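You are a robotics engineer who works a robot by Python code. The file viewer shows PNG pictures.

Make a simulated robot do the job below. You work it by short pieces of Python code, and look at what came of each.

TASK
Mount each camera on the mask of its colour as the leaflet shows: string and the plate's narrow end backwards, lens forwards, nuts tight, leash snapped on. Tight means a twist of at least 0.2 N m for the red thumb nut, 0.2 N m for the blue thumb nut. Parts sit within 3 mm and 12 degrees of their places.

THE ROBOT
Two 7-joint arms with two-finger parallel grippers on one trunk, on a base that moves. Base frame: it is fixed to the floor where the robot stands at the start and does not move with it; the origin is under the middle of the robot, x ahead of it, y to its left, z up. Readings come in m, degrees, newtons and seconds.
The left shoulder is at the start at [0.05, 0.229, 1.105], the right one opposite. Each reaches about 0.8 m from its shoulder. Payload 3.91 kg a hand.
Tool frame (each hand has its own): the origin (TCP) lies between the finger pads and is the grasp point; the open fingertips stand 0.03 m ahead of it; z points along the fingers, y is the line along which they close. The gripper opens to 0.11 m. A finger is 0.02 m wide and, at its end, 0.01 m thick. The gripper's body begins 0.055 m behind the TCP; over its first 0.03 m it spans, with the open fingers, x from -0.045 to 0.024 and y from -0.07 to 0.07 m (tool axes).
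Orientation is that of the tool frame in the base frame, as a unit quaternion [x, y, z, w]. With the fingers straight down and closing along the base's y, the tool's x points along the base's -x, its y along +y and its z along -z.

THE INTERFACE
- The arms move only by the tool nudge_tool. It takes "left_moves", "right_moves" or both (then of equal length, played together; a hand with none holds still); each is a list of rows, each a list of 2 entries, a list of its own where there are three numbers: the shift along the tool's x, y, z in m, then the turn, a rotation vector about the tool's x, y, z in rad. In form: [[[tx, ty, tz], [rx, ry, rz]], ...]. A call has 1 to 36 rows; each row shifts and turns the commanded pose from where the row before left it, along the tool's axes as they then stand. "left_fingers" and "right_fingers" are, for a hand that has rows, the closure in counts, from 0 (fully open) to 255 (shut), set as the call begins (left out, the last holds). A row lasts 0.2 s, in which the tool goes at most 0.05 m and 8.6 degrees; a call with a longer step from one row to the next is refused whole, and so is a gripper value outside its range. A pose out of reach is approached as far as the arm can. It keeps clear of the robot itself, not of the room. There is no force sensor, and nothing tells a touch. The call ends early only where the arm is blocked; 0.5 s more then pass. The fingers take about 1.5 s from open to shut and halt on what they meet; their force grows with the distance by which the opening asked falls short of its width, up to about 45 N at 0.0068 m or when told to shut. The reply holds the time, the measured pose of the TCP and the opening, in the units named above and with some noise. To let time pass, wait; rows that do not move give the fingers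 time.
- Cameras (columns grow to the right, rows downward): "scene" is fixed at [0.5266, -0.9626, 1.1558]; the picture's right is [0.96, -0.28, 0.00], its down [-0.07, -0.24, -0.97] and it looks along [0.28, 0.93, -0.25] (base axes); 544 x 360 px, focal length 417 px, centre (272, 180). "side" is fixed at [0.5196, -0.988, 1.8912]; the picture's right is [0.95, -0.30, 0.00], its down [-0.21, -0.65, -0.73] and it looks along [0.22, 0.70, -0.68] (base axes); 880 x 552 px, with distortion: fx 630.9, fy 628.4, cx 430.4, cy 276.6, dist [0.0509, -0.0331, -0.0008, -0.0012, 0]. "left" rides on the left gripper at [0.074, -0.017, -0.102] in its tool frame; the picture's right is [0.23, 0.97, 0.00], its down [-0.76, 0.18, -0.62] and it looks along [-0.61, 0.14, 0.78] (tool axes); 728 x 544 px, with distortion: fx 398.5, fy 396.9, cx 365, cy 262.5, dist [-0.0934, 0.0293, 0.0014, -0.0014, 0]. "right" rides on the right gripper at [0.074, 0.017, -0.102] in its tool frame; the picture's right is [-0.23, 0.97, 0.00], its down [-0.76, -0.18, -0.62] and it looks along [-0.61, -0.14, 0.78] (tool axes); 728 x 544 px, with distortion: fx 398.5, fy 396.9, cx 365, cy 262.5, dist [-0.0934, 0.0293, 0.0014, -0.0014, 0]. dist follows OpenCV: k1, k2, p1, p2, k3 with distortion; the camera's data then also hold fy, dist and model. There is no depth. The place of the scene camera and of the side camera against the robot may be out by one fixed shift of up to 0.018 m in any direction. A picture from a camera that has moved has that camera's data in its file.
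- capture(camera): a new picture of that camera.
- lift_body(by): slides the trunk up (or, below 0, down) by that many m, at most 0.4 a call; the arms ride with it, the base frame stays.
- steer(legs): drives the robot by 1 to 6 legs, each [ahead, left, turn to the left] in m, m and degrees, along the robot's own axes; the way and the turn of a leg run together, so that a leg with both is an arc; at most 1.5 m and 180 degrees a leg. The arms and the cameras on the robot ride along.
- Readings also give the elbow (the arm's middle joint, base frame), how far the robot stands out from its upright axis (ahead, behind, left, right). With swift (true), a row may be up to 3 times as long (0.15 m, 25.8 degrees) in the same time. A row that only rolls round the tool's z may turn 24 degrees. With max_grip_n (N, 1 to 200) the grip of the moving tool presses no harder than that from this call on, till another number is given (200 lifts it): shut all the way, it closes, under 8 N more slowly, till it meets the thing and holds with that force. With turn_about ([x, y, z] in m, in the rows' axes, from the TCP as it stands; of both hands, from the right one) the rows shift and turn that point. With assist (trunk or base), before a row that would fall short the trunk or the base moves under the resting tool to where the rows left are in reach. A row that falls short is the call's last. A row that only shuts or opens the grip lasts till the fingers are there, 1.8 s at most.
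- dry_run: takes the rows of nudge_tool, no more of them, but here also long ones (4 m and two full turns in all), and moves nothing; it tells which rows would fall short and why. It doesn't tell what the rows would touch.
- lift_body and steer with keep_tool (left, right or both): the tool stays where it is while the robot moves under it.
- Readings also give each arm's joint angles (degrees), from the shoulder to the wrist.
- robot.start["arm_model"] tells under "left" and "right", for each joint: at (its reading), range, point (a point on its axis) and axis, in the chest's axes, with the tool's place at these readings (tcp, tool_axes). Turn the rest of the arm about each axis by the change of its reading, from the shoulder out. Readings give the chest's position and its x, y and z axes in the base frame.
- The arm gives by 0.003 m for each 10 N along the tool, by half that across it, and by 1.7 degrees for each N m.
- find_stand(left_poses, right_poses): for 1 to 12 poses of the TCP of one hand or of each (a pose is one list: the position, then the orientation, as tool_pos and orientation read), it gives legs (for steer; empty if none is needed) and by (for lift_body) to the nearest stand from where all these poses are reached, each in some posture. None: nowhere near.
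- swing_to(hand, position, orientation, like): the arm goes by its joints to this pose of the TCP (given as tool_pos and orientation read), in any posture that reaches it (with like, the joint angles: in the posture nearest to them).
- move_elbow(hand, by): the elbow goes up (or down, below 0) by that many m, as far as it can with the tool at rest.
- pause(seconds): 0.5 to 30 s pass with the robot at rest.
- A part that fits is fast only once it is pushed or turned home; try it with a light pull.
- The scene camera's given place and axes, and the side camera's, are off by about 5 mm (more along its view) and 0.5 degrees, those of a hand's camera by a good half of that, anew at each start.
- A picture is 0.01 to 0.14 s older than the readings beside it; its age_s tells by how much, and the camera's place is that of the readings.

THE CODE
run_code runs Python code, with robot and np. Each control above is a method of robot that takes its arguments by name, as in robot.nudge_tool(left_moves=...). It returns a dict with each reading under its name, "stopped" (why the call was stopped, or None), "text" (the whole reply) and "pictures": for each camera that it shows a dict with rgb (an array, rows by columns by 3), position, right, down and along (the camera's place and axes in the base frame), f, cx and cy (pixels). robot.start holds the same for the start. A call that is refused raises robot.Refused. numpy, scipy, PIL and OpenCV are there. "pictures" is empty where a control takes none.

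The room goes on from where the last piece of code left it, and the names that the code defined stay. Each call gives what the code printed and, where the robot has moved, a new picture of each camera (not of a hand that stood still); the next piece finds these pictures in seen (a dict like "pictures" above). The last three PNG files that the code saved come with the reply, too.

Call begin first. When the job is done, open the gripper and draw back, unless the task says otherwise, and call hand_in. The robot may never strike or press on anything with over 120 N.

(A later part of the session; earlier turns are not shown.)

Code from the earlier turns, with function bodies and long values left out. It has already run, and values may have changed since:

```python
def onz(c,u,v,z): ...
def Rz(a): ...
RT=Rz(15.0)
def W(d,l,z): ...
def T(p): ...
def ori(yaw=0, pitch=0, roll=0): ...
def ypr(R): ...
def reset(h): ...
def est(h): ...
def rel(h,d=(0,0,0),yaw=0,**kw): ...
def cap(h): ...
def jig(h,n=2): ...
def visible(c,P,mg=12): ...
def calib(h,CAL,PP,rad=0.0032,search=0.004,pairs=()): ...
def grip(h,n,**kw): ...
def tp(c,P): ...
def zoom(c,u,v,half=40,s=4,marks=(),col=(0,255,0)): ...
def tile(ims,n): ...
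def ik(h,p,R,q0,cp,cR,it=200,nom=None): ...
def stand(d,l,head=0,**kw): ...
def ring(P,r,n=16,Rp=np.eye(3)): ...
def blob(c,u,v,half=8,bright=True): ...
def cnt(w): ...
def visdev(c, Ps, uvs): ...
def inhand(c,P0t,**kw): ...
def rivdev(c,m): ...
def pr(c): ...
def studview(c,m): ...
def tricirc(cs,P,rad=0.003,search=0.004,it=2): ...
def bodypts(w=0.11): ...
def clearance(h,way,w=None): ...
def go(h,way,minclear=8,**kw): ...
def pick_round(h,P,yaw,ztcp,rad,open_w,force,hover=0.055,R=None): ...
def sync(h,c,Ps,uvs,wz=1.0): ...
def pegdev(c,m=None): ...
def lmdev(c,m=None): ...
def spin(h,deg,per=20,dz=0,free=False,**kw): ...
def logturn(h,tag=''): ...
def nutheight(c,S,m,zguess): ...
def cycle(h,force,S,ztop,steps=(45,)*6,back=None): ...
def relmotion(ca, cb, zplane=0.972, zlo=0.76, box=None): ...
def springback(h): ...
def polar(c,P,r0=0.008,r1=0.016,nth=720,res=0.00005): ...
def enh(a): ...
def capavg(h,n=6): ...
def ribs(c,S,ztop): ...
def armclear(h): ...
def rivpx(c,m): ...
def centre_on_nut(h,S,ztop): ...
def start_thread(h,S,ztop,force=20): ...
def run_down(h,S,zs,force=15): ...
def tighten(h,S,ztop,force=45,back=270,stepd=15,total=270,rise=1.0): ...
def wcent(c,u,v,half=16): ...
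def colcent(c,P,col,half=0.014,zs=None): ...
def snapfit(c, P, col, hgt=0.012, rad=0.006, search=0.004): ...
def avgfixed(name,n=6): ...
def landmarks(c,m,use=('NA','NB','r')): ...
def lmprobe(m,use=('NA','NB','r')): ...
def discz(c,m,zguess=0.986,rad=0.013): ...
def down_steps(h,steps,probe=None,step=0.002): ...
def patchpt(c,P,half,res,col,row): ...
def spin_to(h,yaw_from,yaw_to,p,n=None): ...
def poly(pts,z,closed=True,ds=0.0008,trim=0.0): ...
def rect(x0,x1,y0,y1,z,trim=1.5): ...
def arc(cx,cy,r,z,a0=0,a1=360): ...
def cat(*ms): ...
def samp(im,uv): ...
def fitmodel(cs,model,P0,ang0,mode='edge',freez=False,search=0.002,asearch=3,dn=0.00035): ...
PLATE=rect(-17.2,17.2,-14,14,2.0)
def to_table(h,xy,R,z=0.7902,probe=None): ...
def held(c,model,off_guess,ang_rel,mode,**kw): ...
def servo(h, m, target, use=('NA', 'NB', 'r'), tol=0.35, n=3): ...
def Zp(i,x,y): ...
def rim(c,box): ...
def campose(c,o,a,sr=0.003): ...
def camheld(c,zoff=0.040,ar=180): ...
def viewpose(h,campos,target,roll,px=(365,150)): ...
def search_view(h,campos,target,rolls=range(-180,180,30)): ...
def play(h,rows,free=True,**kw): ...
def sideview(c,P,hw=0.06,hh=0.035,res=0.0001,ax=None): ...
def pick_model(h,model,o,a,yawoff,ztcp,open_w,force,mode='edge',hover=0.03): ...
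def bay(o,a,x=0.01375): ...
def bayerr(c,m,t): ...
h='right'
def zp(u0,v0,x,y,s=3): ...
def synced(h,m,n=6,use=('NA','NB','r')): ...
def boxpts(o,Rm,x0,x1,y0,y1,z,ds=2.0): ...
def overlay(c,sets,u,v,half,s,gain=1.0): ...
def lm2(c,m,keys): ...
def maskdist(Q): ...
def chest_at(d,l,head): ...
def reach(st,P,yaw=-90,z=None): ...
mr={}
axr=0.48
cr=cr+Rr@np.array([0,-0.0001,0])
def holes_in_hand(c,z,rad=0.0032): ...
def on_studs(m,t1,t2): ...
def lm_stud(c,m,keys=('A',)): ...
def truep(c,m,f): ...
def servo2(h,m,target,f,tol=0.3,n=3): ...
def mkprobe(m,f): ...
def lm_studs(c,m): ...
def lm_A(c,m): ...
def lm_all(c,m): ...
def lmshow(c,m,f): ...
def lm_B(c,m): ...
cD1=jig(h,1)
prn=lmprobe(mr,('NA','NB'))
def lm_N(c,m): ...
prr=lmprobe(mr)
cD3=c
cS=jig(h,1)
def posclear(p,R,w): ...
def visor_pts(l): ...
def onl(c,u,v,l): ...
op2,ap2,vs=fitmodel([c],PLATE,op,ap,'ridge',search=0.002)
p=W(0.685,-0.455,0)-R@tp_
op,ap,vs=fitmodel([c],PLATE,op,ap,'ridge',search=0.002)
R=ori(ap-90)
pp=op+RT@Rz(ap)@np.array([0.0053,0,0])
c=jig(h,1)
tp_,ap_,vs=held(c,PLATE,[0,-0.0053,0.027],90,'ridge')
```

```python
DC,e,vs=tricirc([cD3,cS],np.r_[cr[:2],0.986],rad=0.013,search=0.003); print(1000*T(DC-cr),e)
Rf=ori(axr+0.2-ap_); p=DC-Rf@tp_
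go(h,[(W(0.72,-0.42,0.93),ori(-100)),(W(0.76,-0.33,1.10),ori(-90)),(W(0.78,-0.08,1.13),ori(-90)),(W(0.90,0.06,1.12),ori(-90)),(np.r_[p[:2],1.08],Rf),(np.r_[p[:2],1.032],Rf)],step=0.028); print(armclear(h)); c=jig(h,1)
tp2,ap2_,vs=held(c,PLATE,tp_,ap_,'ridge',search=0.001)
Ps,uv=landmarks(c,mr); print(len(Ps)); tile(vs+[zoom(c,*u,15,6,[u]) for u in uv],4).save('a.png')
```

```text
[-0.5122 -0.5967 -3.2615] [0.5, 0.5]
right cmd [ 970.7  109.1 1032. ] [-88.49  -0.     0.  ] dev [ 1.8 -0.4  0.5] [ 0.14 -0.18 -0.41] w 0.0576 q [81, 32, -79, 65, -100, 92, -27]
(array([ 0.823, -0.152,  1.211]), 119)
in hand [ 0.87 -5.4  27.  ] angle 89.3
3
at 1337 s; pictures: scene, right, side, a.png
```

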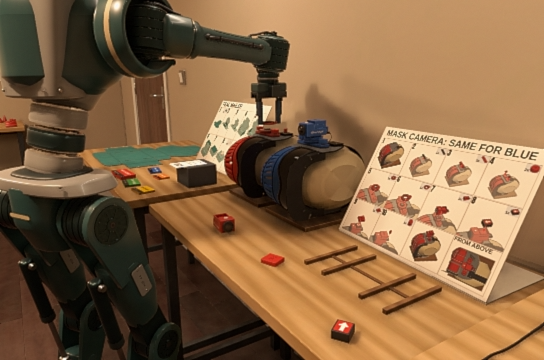

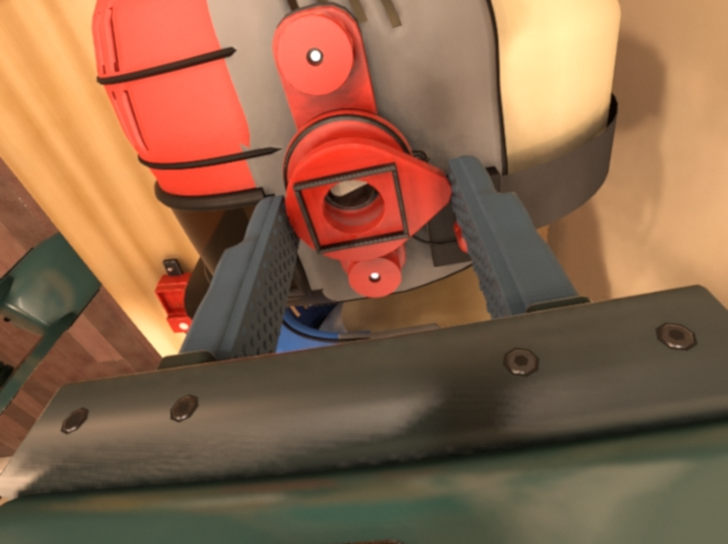

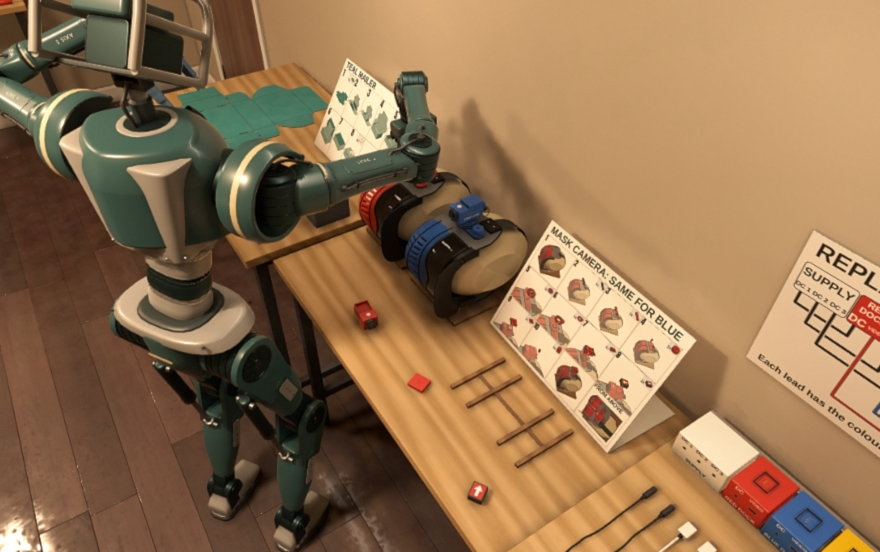

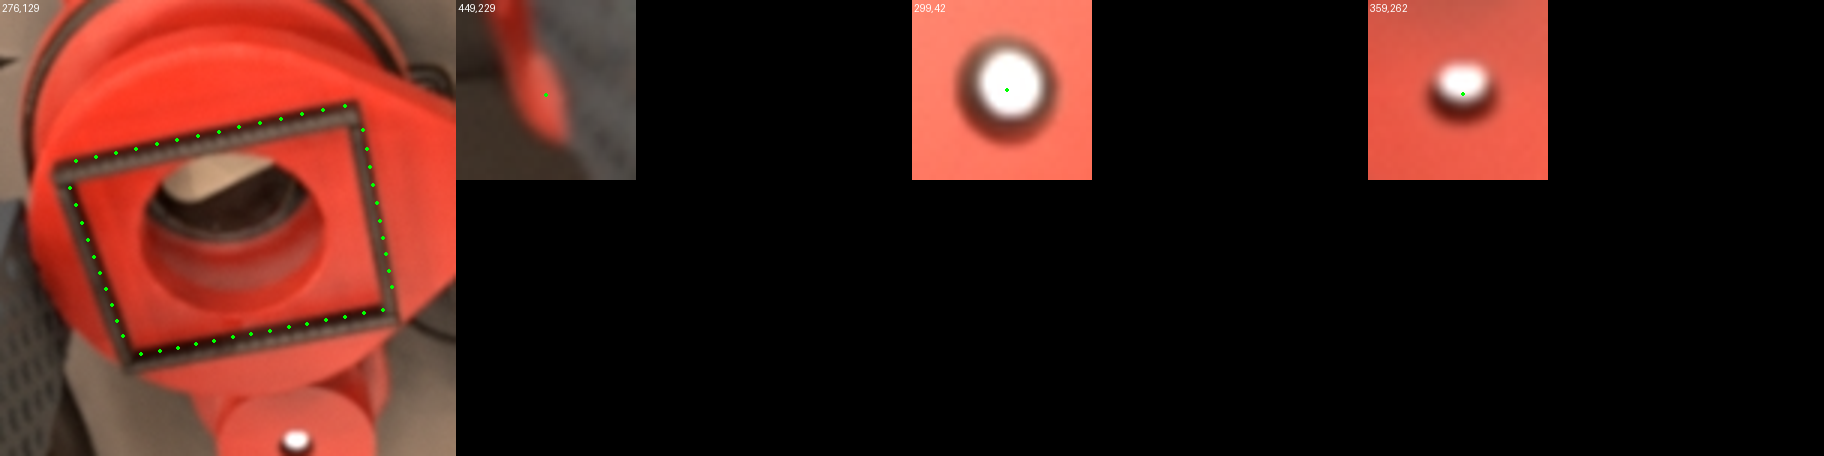

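```python
DC=cr+W(-0.0006,-0.0003,-0.0027); p=DC-est(h)[1]@tp2; print('want',1000*T(p-cr))
go(h,(np.r_[p[:2],1.025],Rf),step=0.004,check=False); c=jig(h,1)
c=servo2(h,mr,np.r_[p[:2],1.0228],lm_N,n=3,tol=0.35)
c=down_steps(h,[1.5,1.5,1.5,1.2,1,1],prn); zoom(c,364,200,90,4).save('a.png')
```

```text
want [ 4.6668 -1.1398 24.3275]
right cmd [ 970.4  109.2 1025.1] [-88.46   0.05   0.01] dev [-0.5 -0.2  0.3] [-0.2  -0.04  0.13] w 0.0576 q [80, 31, -79, 65, -100, 92, -27]
servo err [ 0.3  -0.69 -2.49] 2 0.0
servo err [ 0.89 -0.05  0.23] 2 0.3
servo err [-0.52 -0.22  0.65] 2 0.2
z 1021.0 dev [0.4 1.  0. ] rot [-0.18  0.06  0.11] w 0.0576 ('true', [5.3, -0.8, 1022.1], 2, 0.1)
z 1019.5 dev [ 0.2  0.6 -0.5] rot [-0.27 -0.01  0.02] w 0.0576 ('true', [5.3, -0.6, 1019.7], 2, 0.0)
z 1018.0 dev [-0.8  1.  -0.1] rot [-0.27 -0.01  0.02] w 0.0576 ('true', [4.7, -0.5, 1019.1], 2, 0.1)
z 1016.8 dev [-1.   1.9  0.9] rot [-0.27 -0.01  0.11] w 0.0576 ('true', [4.6, -0.7, 1017.3], 2, 0.2)
z 1015.8 dev [-0.8  0.4  0.3] rot [-0.2  -0.1   0.11] w 0.0576 ('true', [4.6, -0.7, 1016.4], 2, 0.4)
z 1014.8 dev [-0.8  0.5  1.2] rot [-0.18  0.06  0.02] w 0.0576 ('true', [4.6, -0.7, 1016.4], 2, 0.4)
at 1344 s; pictures: scene, right, side, a.png
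```

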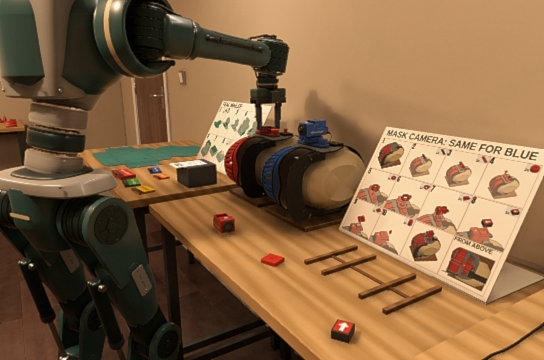

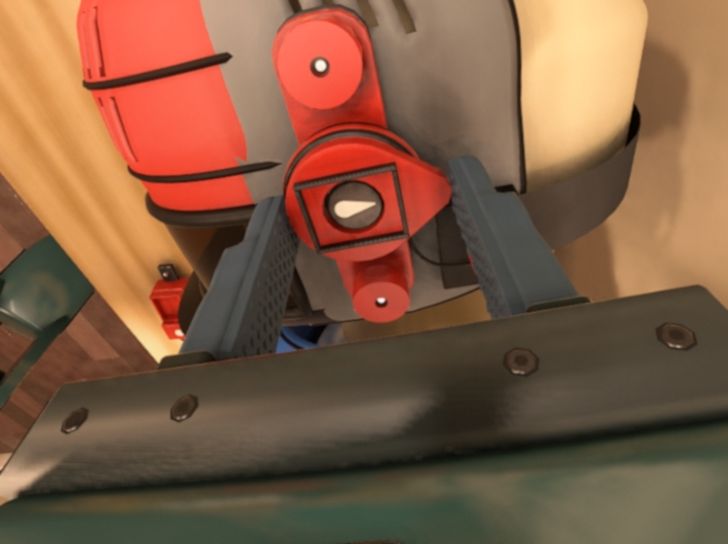

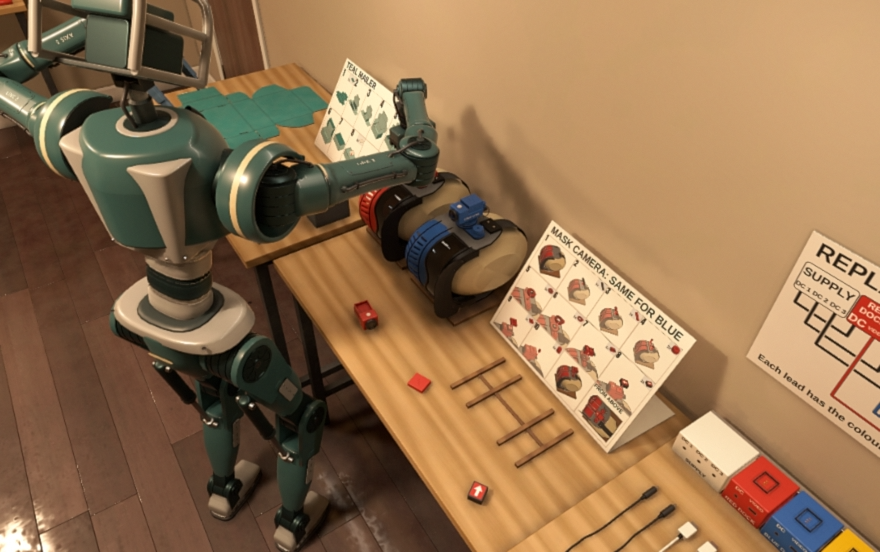

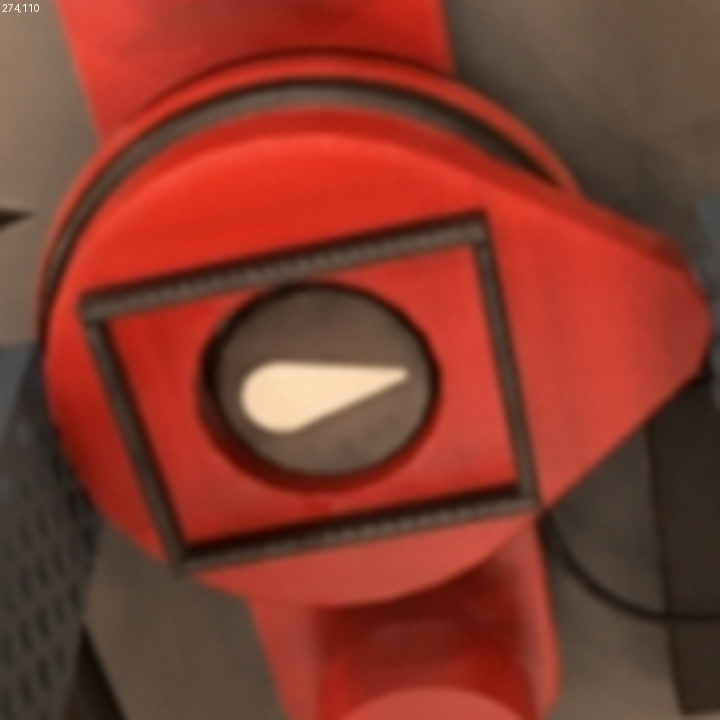

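```python
c=down_steps(h,[1.2,1.2,1.2,1,1],prn); cPl=c
c=down_steps(h,[-3,-3,-1.2,-0.8,-0.6],prn)
tp3,ap3,vs=held(c,PLATE,tp2,ap_,'ridge',search=0.001)
```

```text
z 1013.6 dev [-0.7  1.1  2.9] rot [-0.11 -0.03  0.02] w 0.0576 ('true', [4.6, -0.8, 1016.3], 2, 0.2)
z 1012.4 dev [-0.7  1.1  4.1] rot [-0.11 -0.03  0.02] w 0.0576 ('true', [4.6, -0.8, 1016.2], 2, 0.2)
z 1011.2 dev [-0.2 -0.1  5.3] rot [-0.11 -0.03  0.02] w 0.0576 ('true', [4.9, -1.3, 1016.4], 2, 0.1)
z 1010.2 dev [-0.2 -0.1  6.3] rot [-0.11 -0.03  0.02] w 0.0576 ('true', [5.0, -1.3, 1016.6], 2, 0.0)
z 1009.2 dev [-0.2 -0.1  7.2] rot [-0.11 -0.03  0.02] w 0.0576 ('true', [5.0, -1.3, 1016.5], 2, 0.0)
z 1012.2 dev [-0.2 -0.   4.3] rot [-0.11 -0.03  0.02] w 0.0576 ('true', [5.0, -1.3, 1016.5], 2, 0.0)
z 1015.2 dev [-0.1 -0.   1.3] rot [-0.11 -0.03  0.02] w 0.0576 ('true', [5.0, -1.3, 1016.6], 2, 0.0)
z 1016.4 dev [-0.1 -0.   0.1] rot [-0.2  -0.1   0.02] w 0.0576 ('true', [5.0, -1.3, 1016.6], 2, 0.0)
z 1017.2 dev [-0.7 -0.  -1.1] rot [-0.18  0.06  0.02] w 0.0576 ('true', [4.9, -1.3, 1016.6], 2, 0.3)
z 1017.8 dev [-0.7 -0.1 -1.7] rot [-0.18  0.06  0.02] w 0.0576 ('true', [4.9, -1.3, 1016.6], 2, 0.3)
in hand [ 0.89 -5.42 27.  ] angle 89.34
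at 1349 s; pictures: scene, side
```

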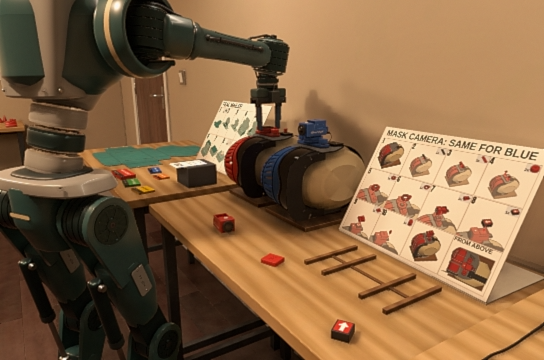

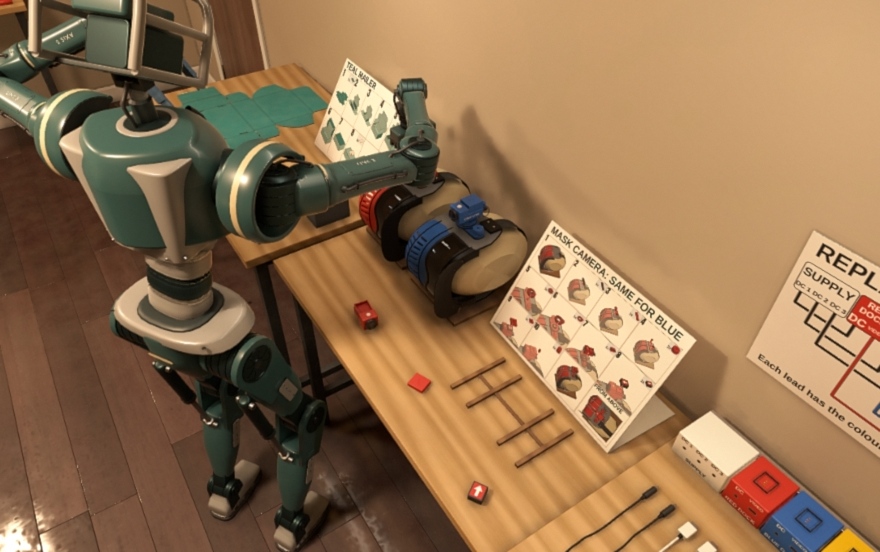

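```python
c=down_steps(h,[-0.6,2.6],prn)
print(grip(h,cnt(0.066))); rel(h,(0,0,12),step=0.004,quiet=True,free=False); reset(h); rel(h,(0,0,35),step=0.012,quiet=True); ca_=jig(h,1)
Ps,uv=lm2(ca_,mr,['NA','NB']); sync(h,ca_,Ps,uv)
go(h,(np.r_[(cr+W(0.005,0,0))[:2],1.066],ori(-180)),step=0.01); cb_=jig(h,1); Ps,uv=lm2(cb_,mr,['NA','NB','r1']); sync(h,cb_,Ps,uv)
oP,aP,vs=fitmodel([ca_,cb_],PLATE,np.r_[DC[:2],0.9895],0.7,'ridge',freez=True); print(1000*T(oP-cr),aP,T(oP)); tile(vs,2).save('a.png')
```

```text
z 1018.4 dev [-0.7 -0.1 -2.3] rot [-0.18  0.06  0.02] w 0.0576 ('true', [5.0, -1.3, 1016.7], 2, 0.3)
z 1015.8 dev [-0.8 -0.   0.3] rot [-0.2  -0.1   0.02] w 0.0576 ('true', [4.9, -1.3, 1016.7], 2, 0.3)
0.0656
sync [-0.01 -0.01  0.85] res px [-0.3 -0.3  0.4  0.5]
right cmd [ 970.5  110.3 1065.4] [-179.77    0.01    0.09] dev [-0.4 -0.1 -0.7] [-0.02  0.    0.05] w 0.0656 q [82, 31, -74, 65, -101, 98, 64]
sync [-0.45  0.43  0.36] res px [-0.2  0.  -0.1  0.3  0.3 -0.2]
[-1.0127 -0.6258  0.2434] 1.0095021528052217 [0.9648 0.1098 0.9887]
at 1358 s; pictures: scene, right, side, a.png
```

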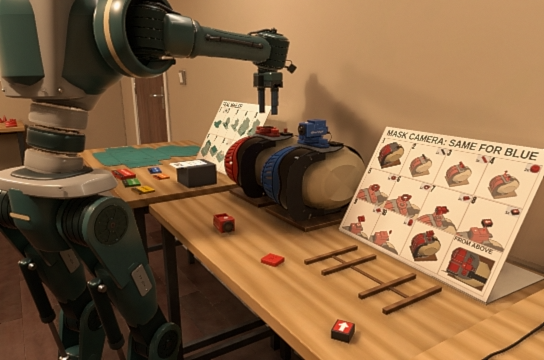

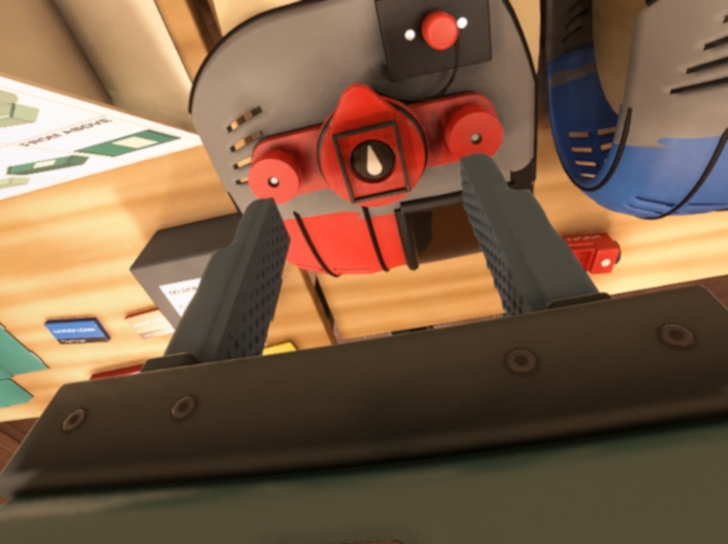

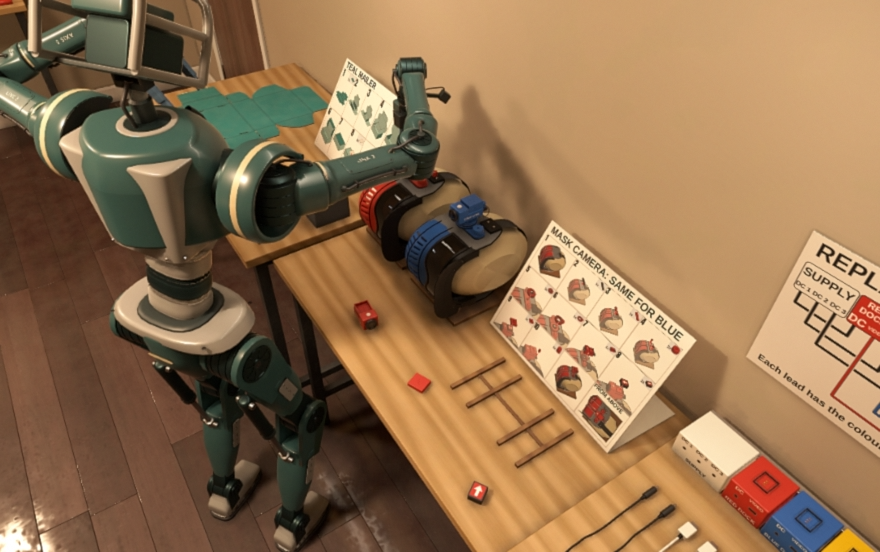

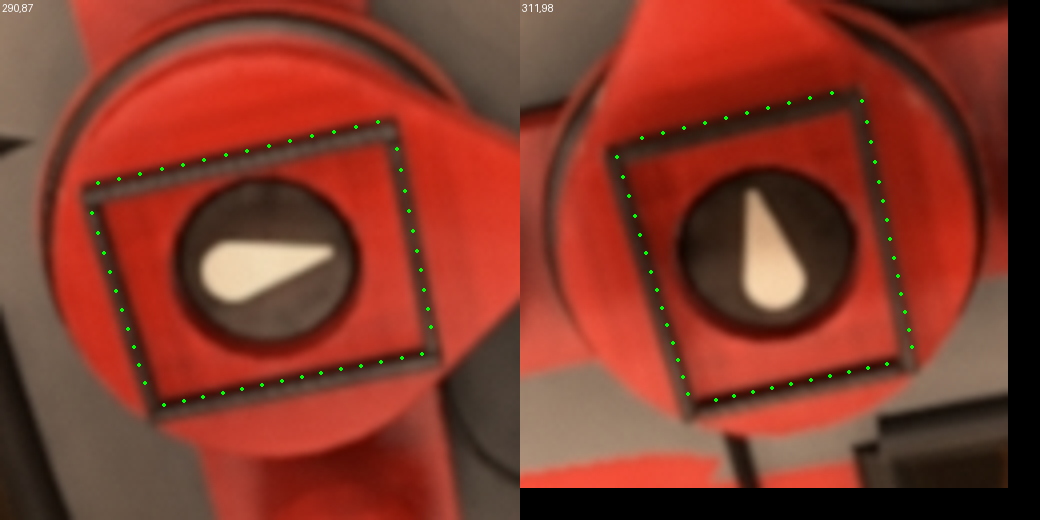

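```python
mr['cam']=(np.r_[(cr+W(-0.0008,-0.0005,0))[:2],0.9924],0.85)
b_=onz(cD1,469,305,0.8009); s_=onz(cD1,465,181,0.7752); v=T(s_-b_); a0=np.degrees(np.arctan2(v[1],v[0])); o0=b_+RT@Rz(a0)@np.array([0.0212,0,-0.0409]); print(T(o0),a0,np.hypot(v[0],v[1]))
R=ori(a0-180)
go(h,[(W(0.90,0.08,1.11),ori(-150)),(W(0.75,-0.03,1.07),ori(-110)),(W(0.71,-0.08,0.92),R),(np.r_[o0[:2],0.85],R)],step=0.03,fingers=cnt(0.06)); c=jig(h,1); print(armclear(h))
o1,a1,L,vs=campose(c,o0,a0); print(T(o1),a1,L); tile(vs,2).save('a.png')
```

```text
[ 0.6995 -0.1036  0.76  ] 83.34823162049815 0.06876599708120655
right cmd [ 698.7 -104.8  849.8] [-96.87   0.3   -0.02] dev [-0.1 -0.1 -0. ] [-0.02  0.   -0.01] w 0.0596 q [46, 72, -93, 132, -133, 68, 18]
(array([ 0.737, -0.373,  1.165]), 134)
[ 0.6992 -0.1034  0.76  ] 82.98923752444182 69.8
at 1365 s; pictures: scene, right, side, a.png
```

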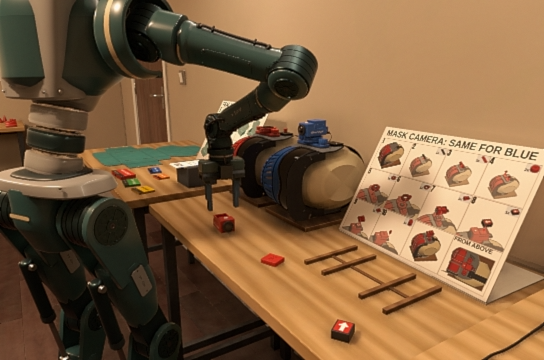

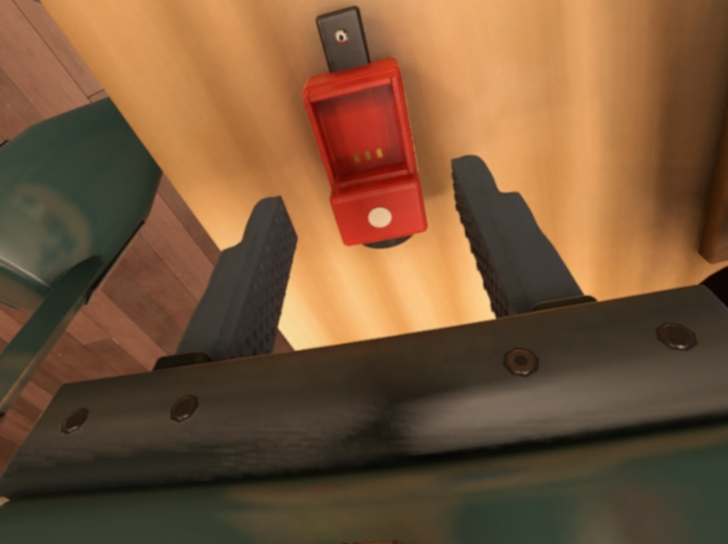

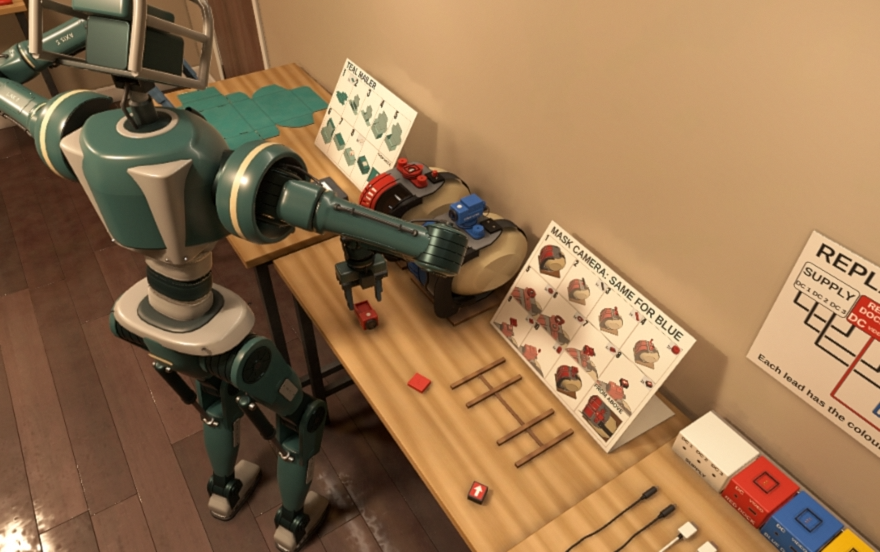

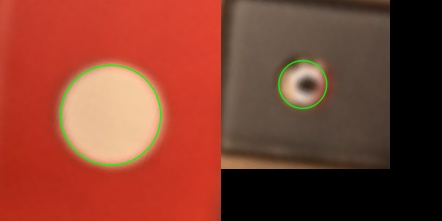

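```python
R=ori(a1-180)
go(h,(np.r_[o1[:2],0.803],R),step=0.01,check=False); c=jig(h,1); print(armclear(h))
o2,a2,L,vs=campose(c,o1,a1); print(1000*T(o2-c['tp']),a2,L)
R=ori(a2-180); go(h,(np.r_[o2[:2],0.800],R),step=0.003,check=False,free=False)
print(grip(h,255,max_grip_n=35)); rel(h,(0,0,5),step=0.0025,quiet=True); rel(h,(0,0,30),step=0.01,quiet=True); c=jig(h,1)
tcam,acam,vs=camheld(c); tile(vs,2).save('a.png')
```

```text
right cmd [ 699.2 -103.1  803. ] [-97.    -0.04   0.  ] dev [0.1 1.  0.1] [ 0.12 -0.02  0.03] w 0.0596 q [41, 68, -95, 124, -138, 63, 18]
(array([ 0.739, -0.36 ,  1.142]), 105)
[ -1.1964  -0.6195 -43.0029] 82.80849068983872 70.5
right cmd [ 698.7 -103.7  800. ] [-97.19  -0.     0.  ] dev [ 1.4 -1.  -0.5] [ 0.13 -0.19  0.22] w 0.0596 q [41, 67, -95, 124, -138, 62, 19]
0.0397
in hand [ 0.83 -0.1  40.  ] 179.82 L 70.3
at 1372 s; pictures: scene, right, side, a.png
```

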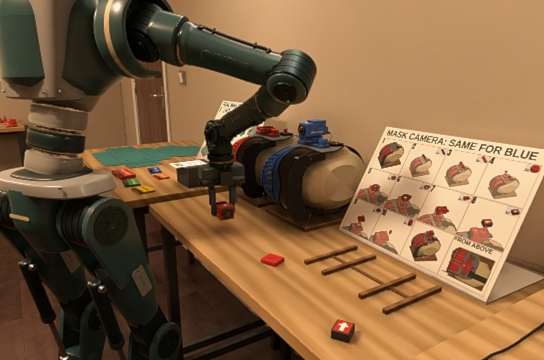

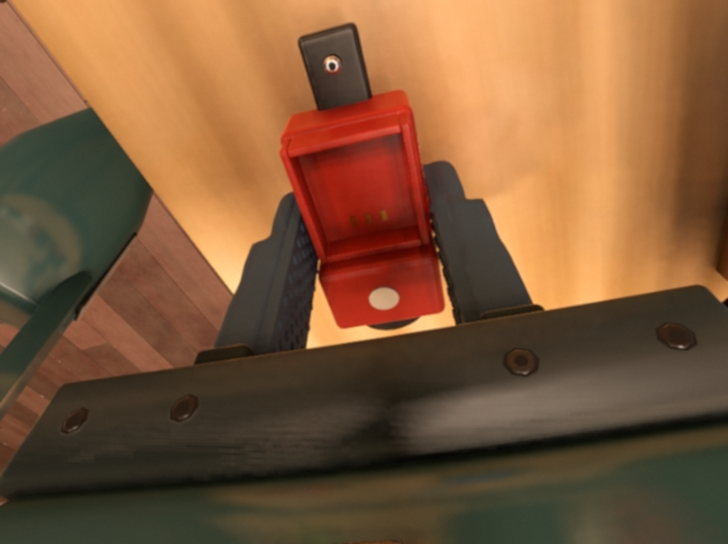

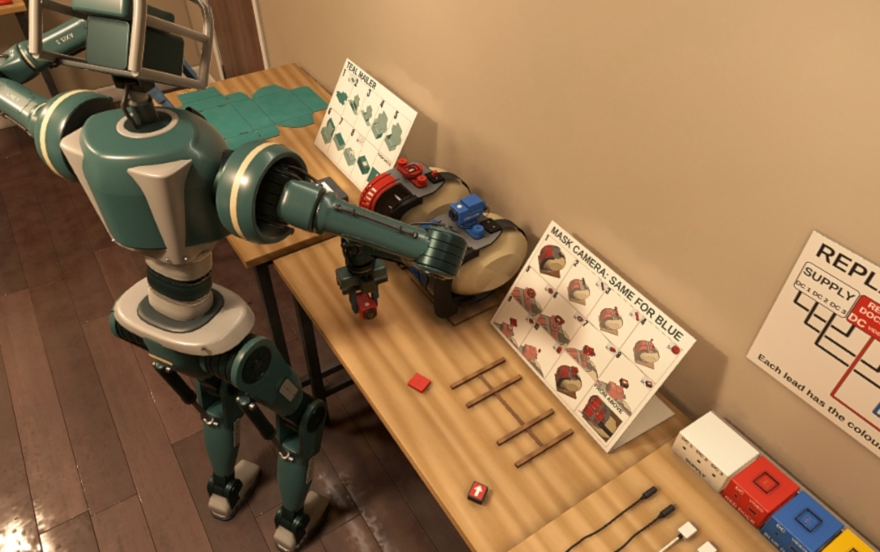

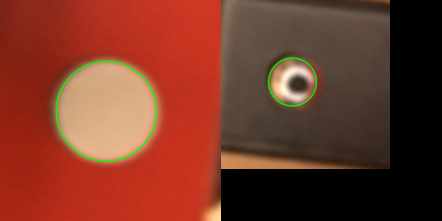

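```python
o,a=mr['cam']; Rf=ori(a-acam); p=o-Rf@tcam; print(ypr(Rf),1000*T(p-cr))
go(h,[(W(0.71,-0.085,0.92),ori(-97)),(W(0.745,-0.03,1.10),ori(-110)),(W(0.90,0.08,1.13),ori(-165)),(np.r_[p[:2],1.09],Rf),(np.r_[p[:2],1.045],Rf)],step=0.025); c=jig(h,1); print(armclear(h))
tcam2,acam2,vs=camheld(c)
Ps,uv=landmarks(c,mr); print(len(Ps),prr(c)); tile([zoom(c,*u,15,6,[u]) for u in uv],4).save('a.png')
```

```text
[-178.975   -0.       0.   ] [-1.6325 -0.6178 43.9006]
right cmd [ 964.7  109.4 1043.1] [-178.8    -0.11    0.02] dev [ 0.  -0.  -0.1] [-0.   -0.01  0.01] w 0.0397 q [82, 32, -79, 67, -99, 94, 65]
(array([ 0.825, -0.153,  1.218]), 126)
in hand [ 0.76 -0.09 40.  ] 179.88 L 70.4
4 ('true', [-1.6, 0.6, 1045.7], 4, 1.3)
at 1378 s; pictures: scene, right, side, a.png
```

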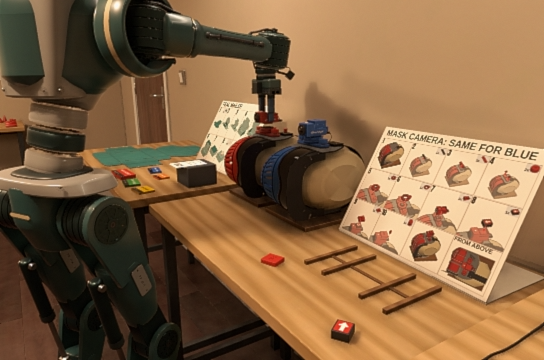

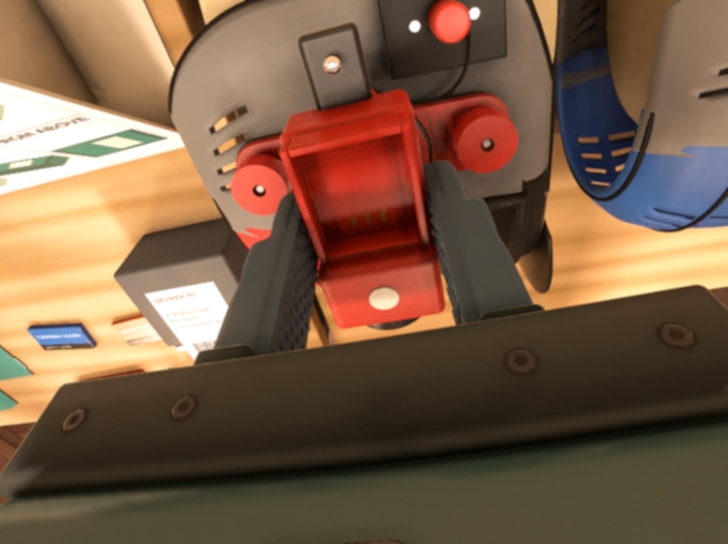

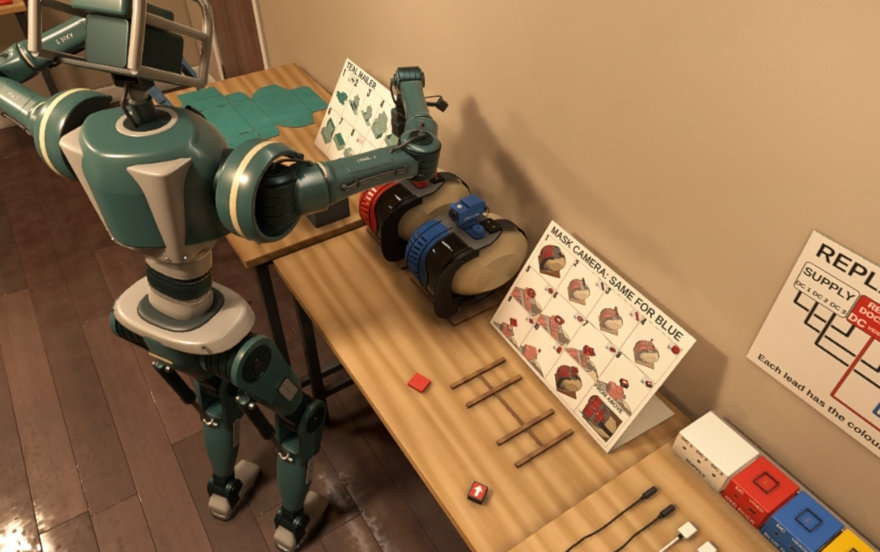

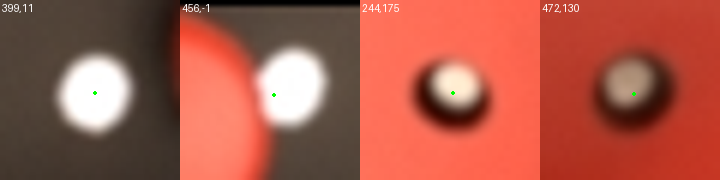

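```python
def lm3(c,m): return lm2(c,m,['NA','NB','r1'])
pr3=mkprobe(mr,lm3); p=o-Rf@tcam2
c=servo2(h,mr,np.r_[p[:2],1.0385],lm3,n=4,tol=0.3)
c=down_steps(h,[1.2,1.2,1.2,1.2,1,1],pr3)
```

```text
servo err [ 0.3  -1.4  -6.64] 3 0.5
servo err [-0.84  1.13  0.89] 3 0.6
servo err [-0.53 -0.15 -0.16] 3 0.5
servo err [-0.52 -0.19 -0.2 ] 3 0.6
z 1037.4 dev [ 0.1 -0.2 -0.2] rot [0.01 0.02 0.03] w 0.0397 ([-3.3, -1.1, 1038.1], 3, 0.7)
z 1036.2 dev [ 0.2 -1.1  0.2] rot [0.01 0.02 0.03] w 0.0397 ([-3.0, -1.1, 1036.9], 3, 0.5)
z 1035.0 dev [ 0.2 -1.1  1. ] rot [0.01 0.02 0.03] w 0.0397 ([-2.9, -1.0, 1036.4], 3, 0.6)
z 1033.8 dev [ 0.8 -0.2  0.8] rot [0.01 0.02 0.03] w 0.0397 ([-2.8, -1.1, 1034.8], 3, 0.4)
z 1032.8 dev [ 0.1 -0.3  1.1] rot [0.01 0.02 0.03] w 0.0397 ([-2.7, -0.9, 1033.7], 3, 0.7)
z 1031.8 dev [-0.1 -0.4  2. ] rot [ 0.11 -0.11  0.04] w 0.0397 ([-2.9, -1.0, 1033.5], 3, 0.7)
at 1384 s; pictures: scene, right, side
```

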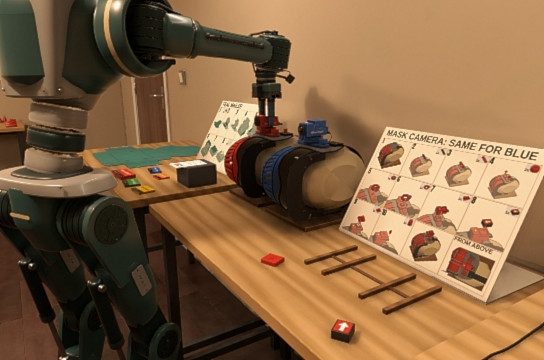

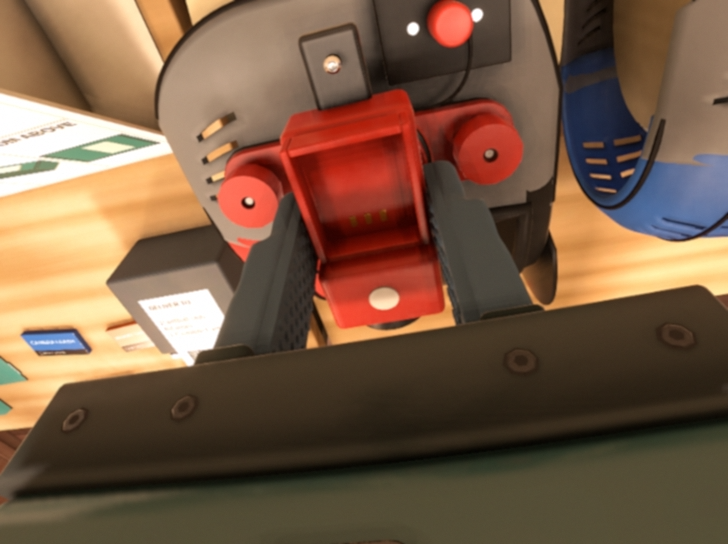

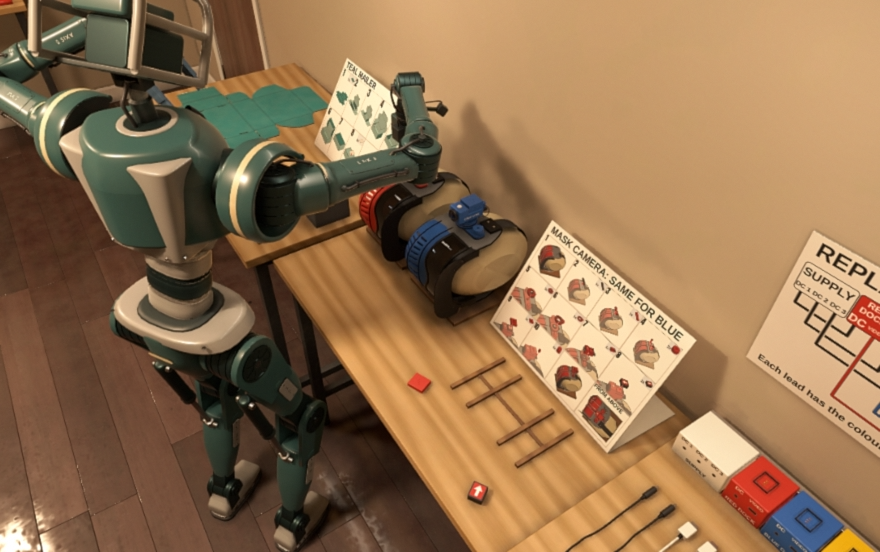

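```python
rel(h,(0,0,4),free=False,quiet=True,step=0.002); rel(h,(1.2,0.4,1.5),free=False,quiet=True,step=0.002); c=cap(h); print(pr3(c))
c=down_steps(h,[1.5,1.5,1,1,1,1],pr3)
```

```text
([-2.0, -0.6, 1038.6], 3, 0.4)
z 1035.8 dev [ 0.3 -0.9  0.6] rot [0.01 0.02 0.03] w 0.0397 ([-1.8, -0.4, 1037.3], 3, 0.7)
z 1034.3 dev [ 0.4 -1.2 -0.1] rot [0.01 0.02 0.03] w 0.0397 ([-1.6, -0.5, 1035.0], 3, 0.6)
z 1033.3 dev [ 0.4 -1.2  0.5] rot [0.01 0.02 0.03] w 0.0397 ([-1.5, -0.5, 1034.6], 3, 0.7)
z 1032.3 dev [ 0.  -0.9 -1. ] rot [0.01 0.02 0.03] w 0.0397 ([-1.6, -0.6, 1033.2], 3, 0.6)
z 1031.3 dev [ 0.4  0.  -0.2] rot [0.01 0.02 0.03] w 0.0397 ([-1.6, -0.5, 1032.0], 3, 0.5)
z 1030.3 dev [0.4 0.  0.8] rot [0.01 0.02 0.03] w 0.0397 ([-1.6, -0.5, 1032.0], 3, 0.6)
at 1389 s; pictures: scene, side
```

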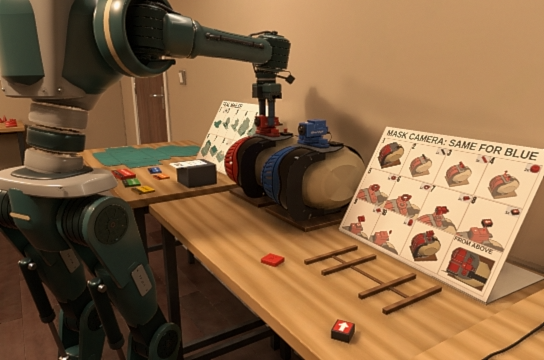

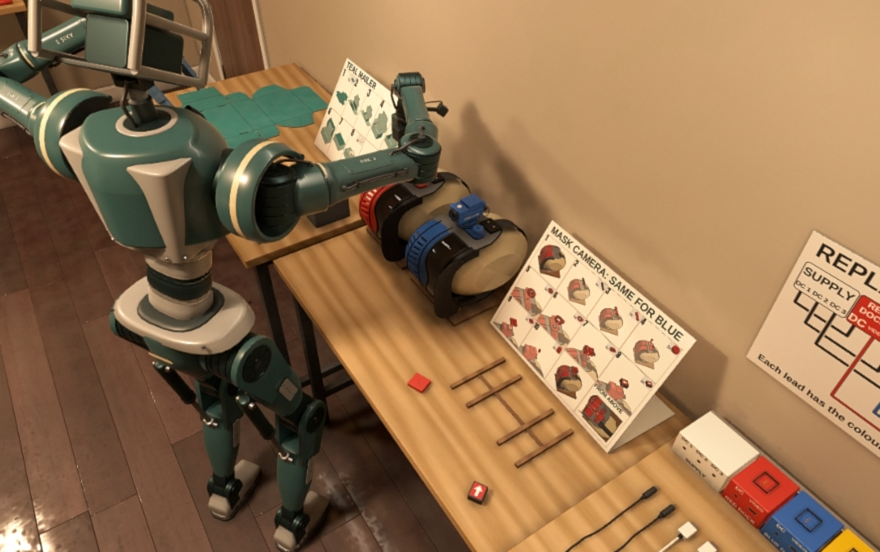

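```python
c=down_steps(h,[1.3,1.2,1.2,1,1],pr3)
c=down_steps(h,[-3,-3,-1,-0.8,-0.5],pr3); t_,a_,vs=camheld(c)
```

```text
z 1029.0 dev [-0.3 -0.8  2.7] rot [ 0.11 -0.11  0.04] w 0.0397 ([-1.8, -0.5, 1032.0], 3, 0.6)
z 1027.8 dev [-0.3 -0.5  3.6] rot [ 0.22 -0.12  0.04] w 0.0397 ([-2.4, -0.5, 1032.3], 3, 0.5)
z 1026.6 dev [-0.3 -0.5  4.8] rot [ 0.09 -0.22  0.04] w 0.0397 ([-2.4, -0.5, 1032.4], 3, 0.4)
z 1025.6 dev [-0.3 -0.5  5.8] rot [ 0.09 -0.22  0.04] w 0.0397 ([-2.5, -0.5, 1032.3], 3, 0.4)
z 1024.6 dev [-0.2 -0.4  6.7] rot [ 0.11 -0.11  0.04] w 0.0397 ([-2.3, -0.5, 1032.3], 3, 0.4)
z 1027.6 dev [ 0.2 -1.2  3.9] rot [0.01 0.02 0.03] w 0.0397 ([-2.2, -0.3, 1032.4], 3, 0.5)
z 1030.6 dev [ 0.2 -1.1  0.9] rot [0.14 0.12 0.04] w 0.0397 ([-2.2, -0.3, 1032.3], 3, 0.5)
z 1031.6 dev [ 0.2 -0.5  0.2] rot [-0.08  0.26  0.03] w 0.0397 ([-2.1, -0.3, 1032.3], 3, 0.6)
z 1032.4 dev [ 0.2 -0.5 -0.6] rot [0.02 0.14 0.03] w 0.0397 ([-2.2, -0.4, 1032.3], 3, 0.6)
z 1032.9 dev [ 0.2 -0.5 -1.1] rot [-0.08  0.26  0.03] w 0.0397 ([-2.1, -0.3, 1032.3], 3, 0.6)
in hand [ 0.79 -0.06 40.  ] 179.9 L 70.4
at 1394 s; pictures: scene, side
```

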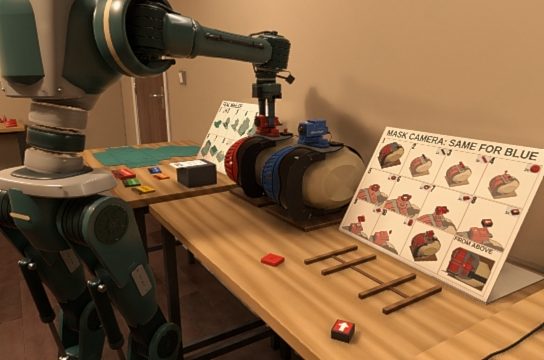

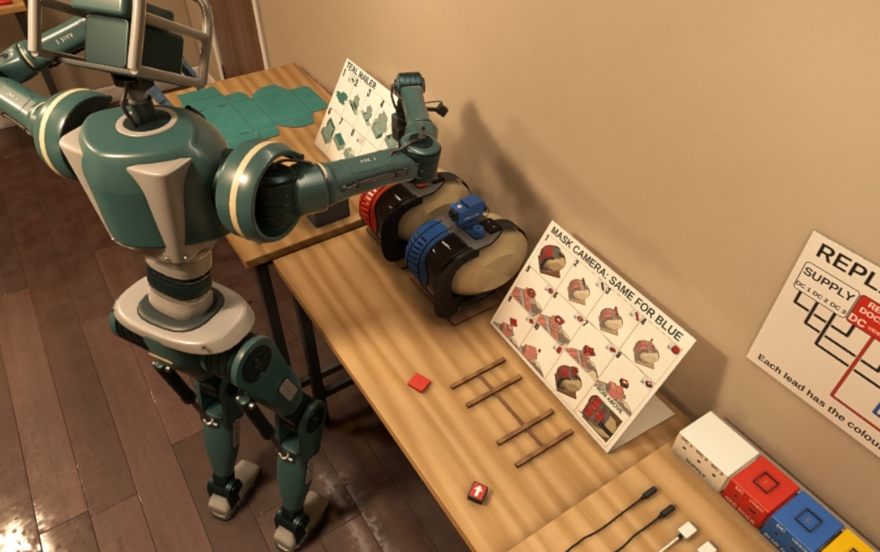

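```python
c=down_steps(h,[-0.5,2.6],pr3)
print(grip(h,cnt(0.052))); rel(h,(0,0,20),step=0.005,quiet=True,free=False); reset(h); rel(h,(0,0,28),step=0.012,quiet=True); cRc1=jig(h,1)
Ps,uv=lm3(cRc1,mr); sync(h,cRc1,Ps,uv); o1,a1,L,vs=campose(cRc1,*mr['cam']); print(1000*T(o1-cr),a1,L)
go(h,(np.r_[(cr+W(0.005,0,0))[:2],1.10],ori(-90)),step=0.01); cRc2=jig(h,1); Ps,uv=lm3(cRc2,mr); print(len(Ps)); sync(h,cRc2,Ps,uv)
o2,a2,L,vs=campose(cRc2,*mr['cam']); print(1000*T(o2-cr),a2,L)
o,a=mr['cam']
for nm,off,rad in(('button',[-0.0212,0,0.0409],0.005),('stud',[0.0482,0,0.0142],0.0026)):
    P,e,v=tricirc([cRc1,cRc2],o+RT@Rz(a)@np.array(off),rad=rad,search=0.002); print(nm,1000*T(P-o),e)
    if nm=='stud': STUDR=P
tile([zoom(cRc1,364,160,130,3),zoom(cRc2,364,160,130,3)],2).save('a.png')
```

```text
z 1033.4 dev [ 0.2 -0.5 -1.6] rot [-0.08  0.26  0.03] w 0.0397 ([-2.1, -0.3, 1032.3], 3, 0.6)
z 1030.8 dev [ 0.5 -0.8  0.5] rot [0.12 0.01 0.04] w 0.0397 ([-2.3, -0.5, 1032.3], 3, 0.6)
0.0527
sync [-0.64  0.18  0.47] res px [-0.1 -0.  -0.2  0.4  0.2 -0.3]
[-1.2238 -0.3165  3.9   ] 1.1323741446834674 69.8
right cmd [ 971.2  110.5 1100.1] [-90.11   0.19  -0.09] dev [0.4 0.1 0.1] [-0.05  0.02 -0.03] w 0.0527 q [89, 31, -80, 64, -95, 98, -26]
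3
sync [0.25 0.53 0.5 ] res px [ 0.2 -0.1 -0.2 -0.1  0.1  0.4]
[-1.4609 -0.0364  3.9   ] 1.2166126621142155 69.7
button [-22.1154  -0.1858  40.4756] [0.1, 0.0]
stud [47.793   1.2487 14.5138] [0.1, 0.1]
at 1403 s; pictures: scene, right, side, a.png
```

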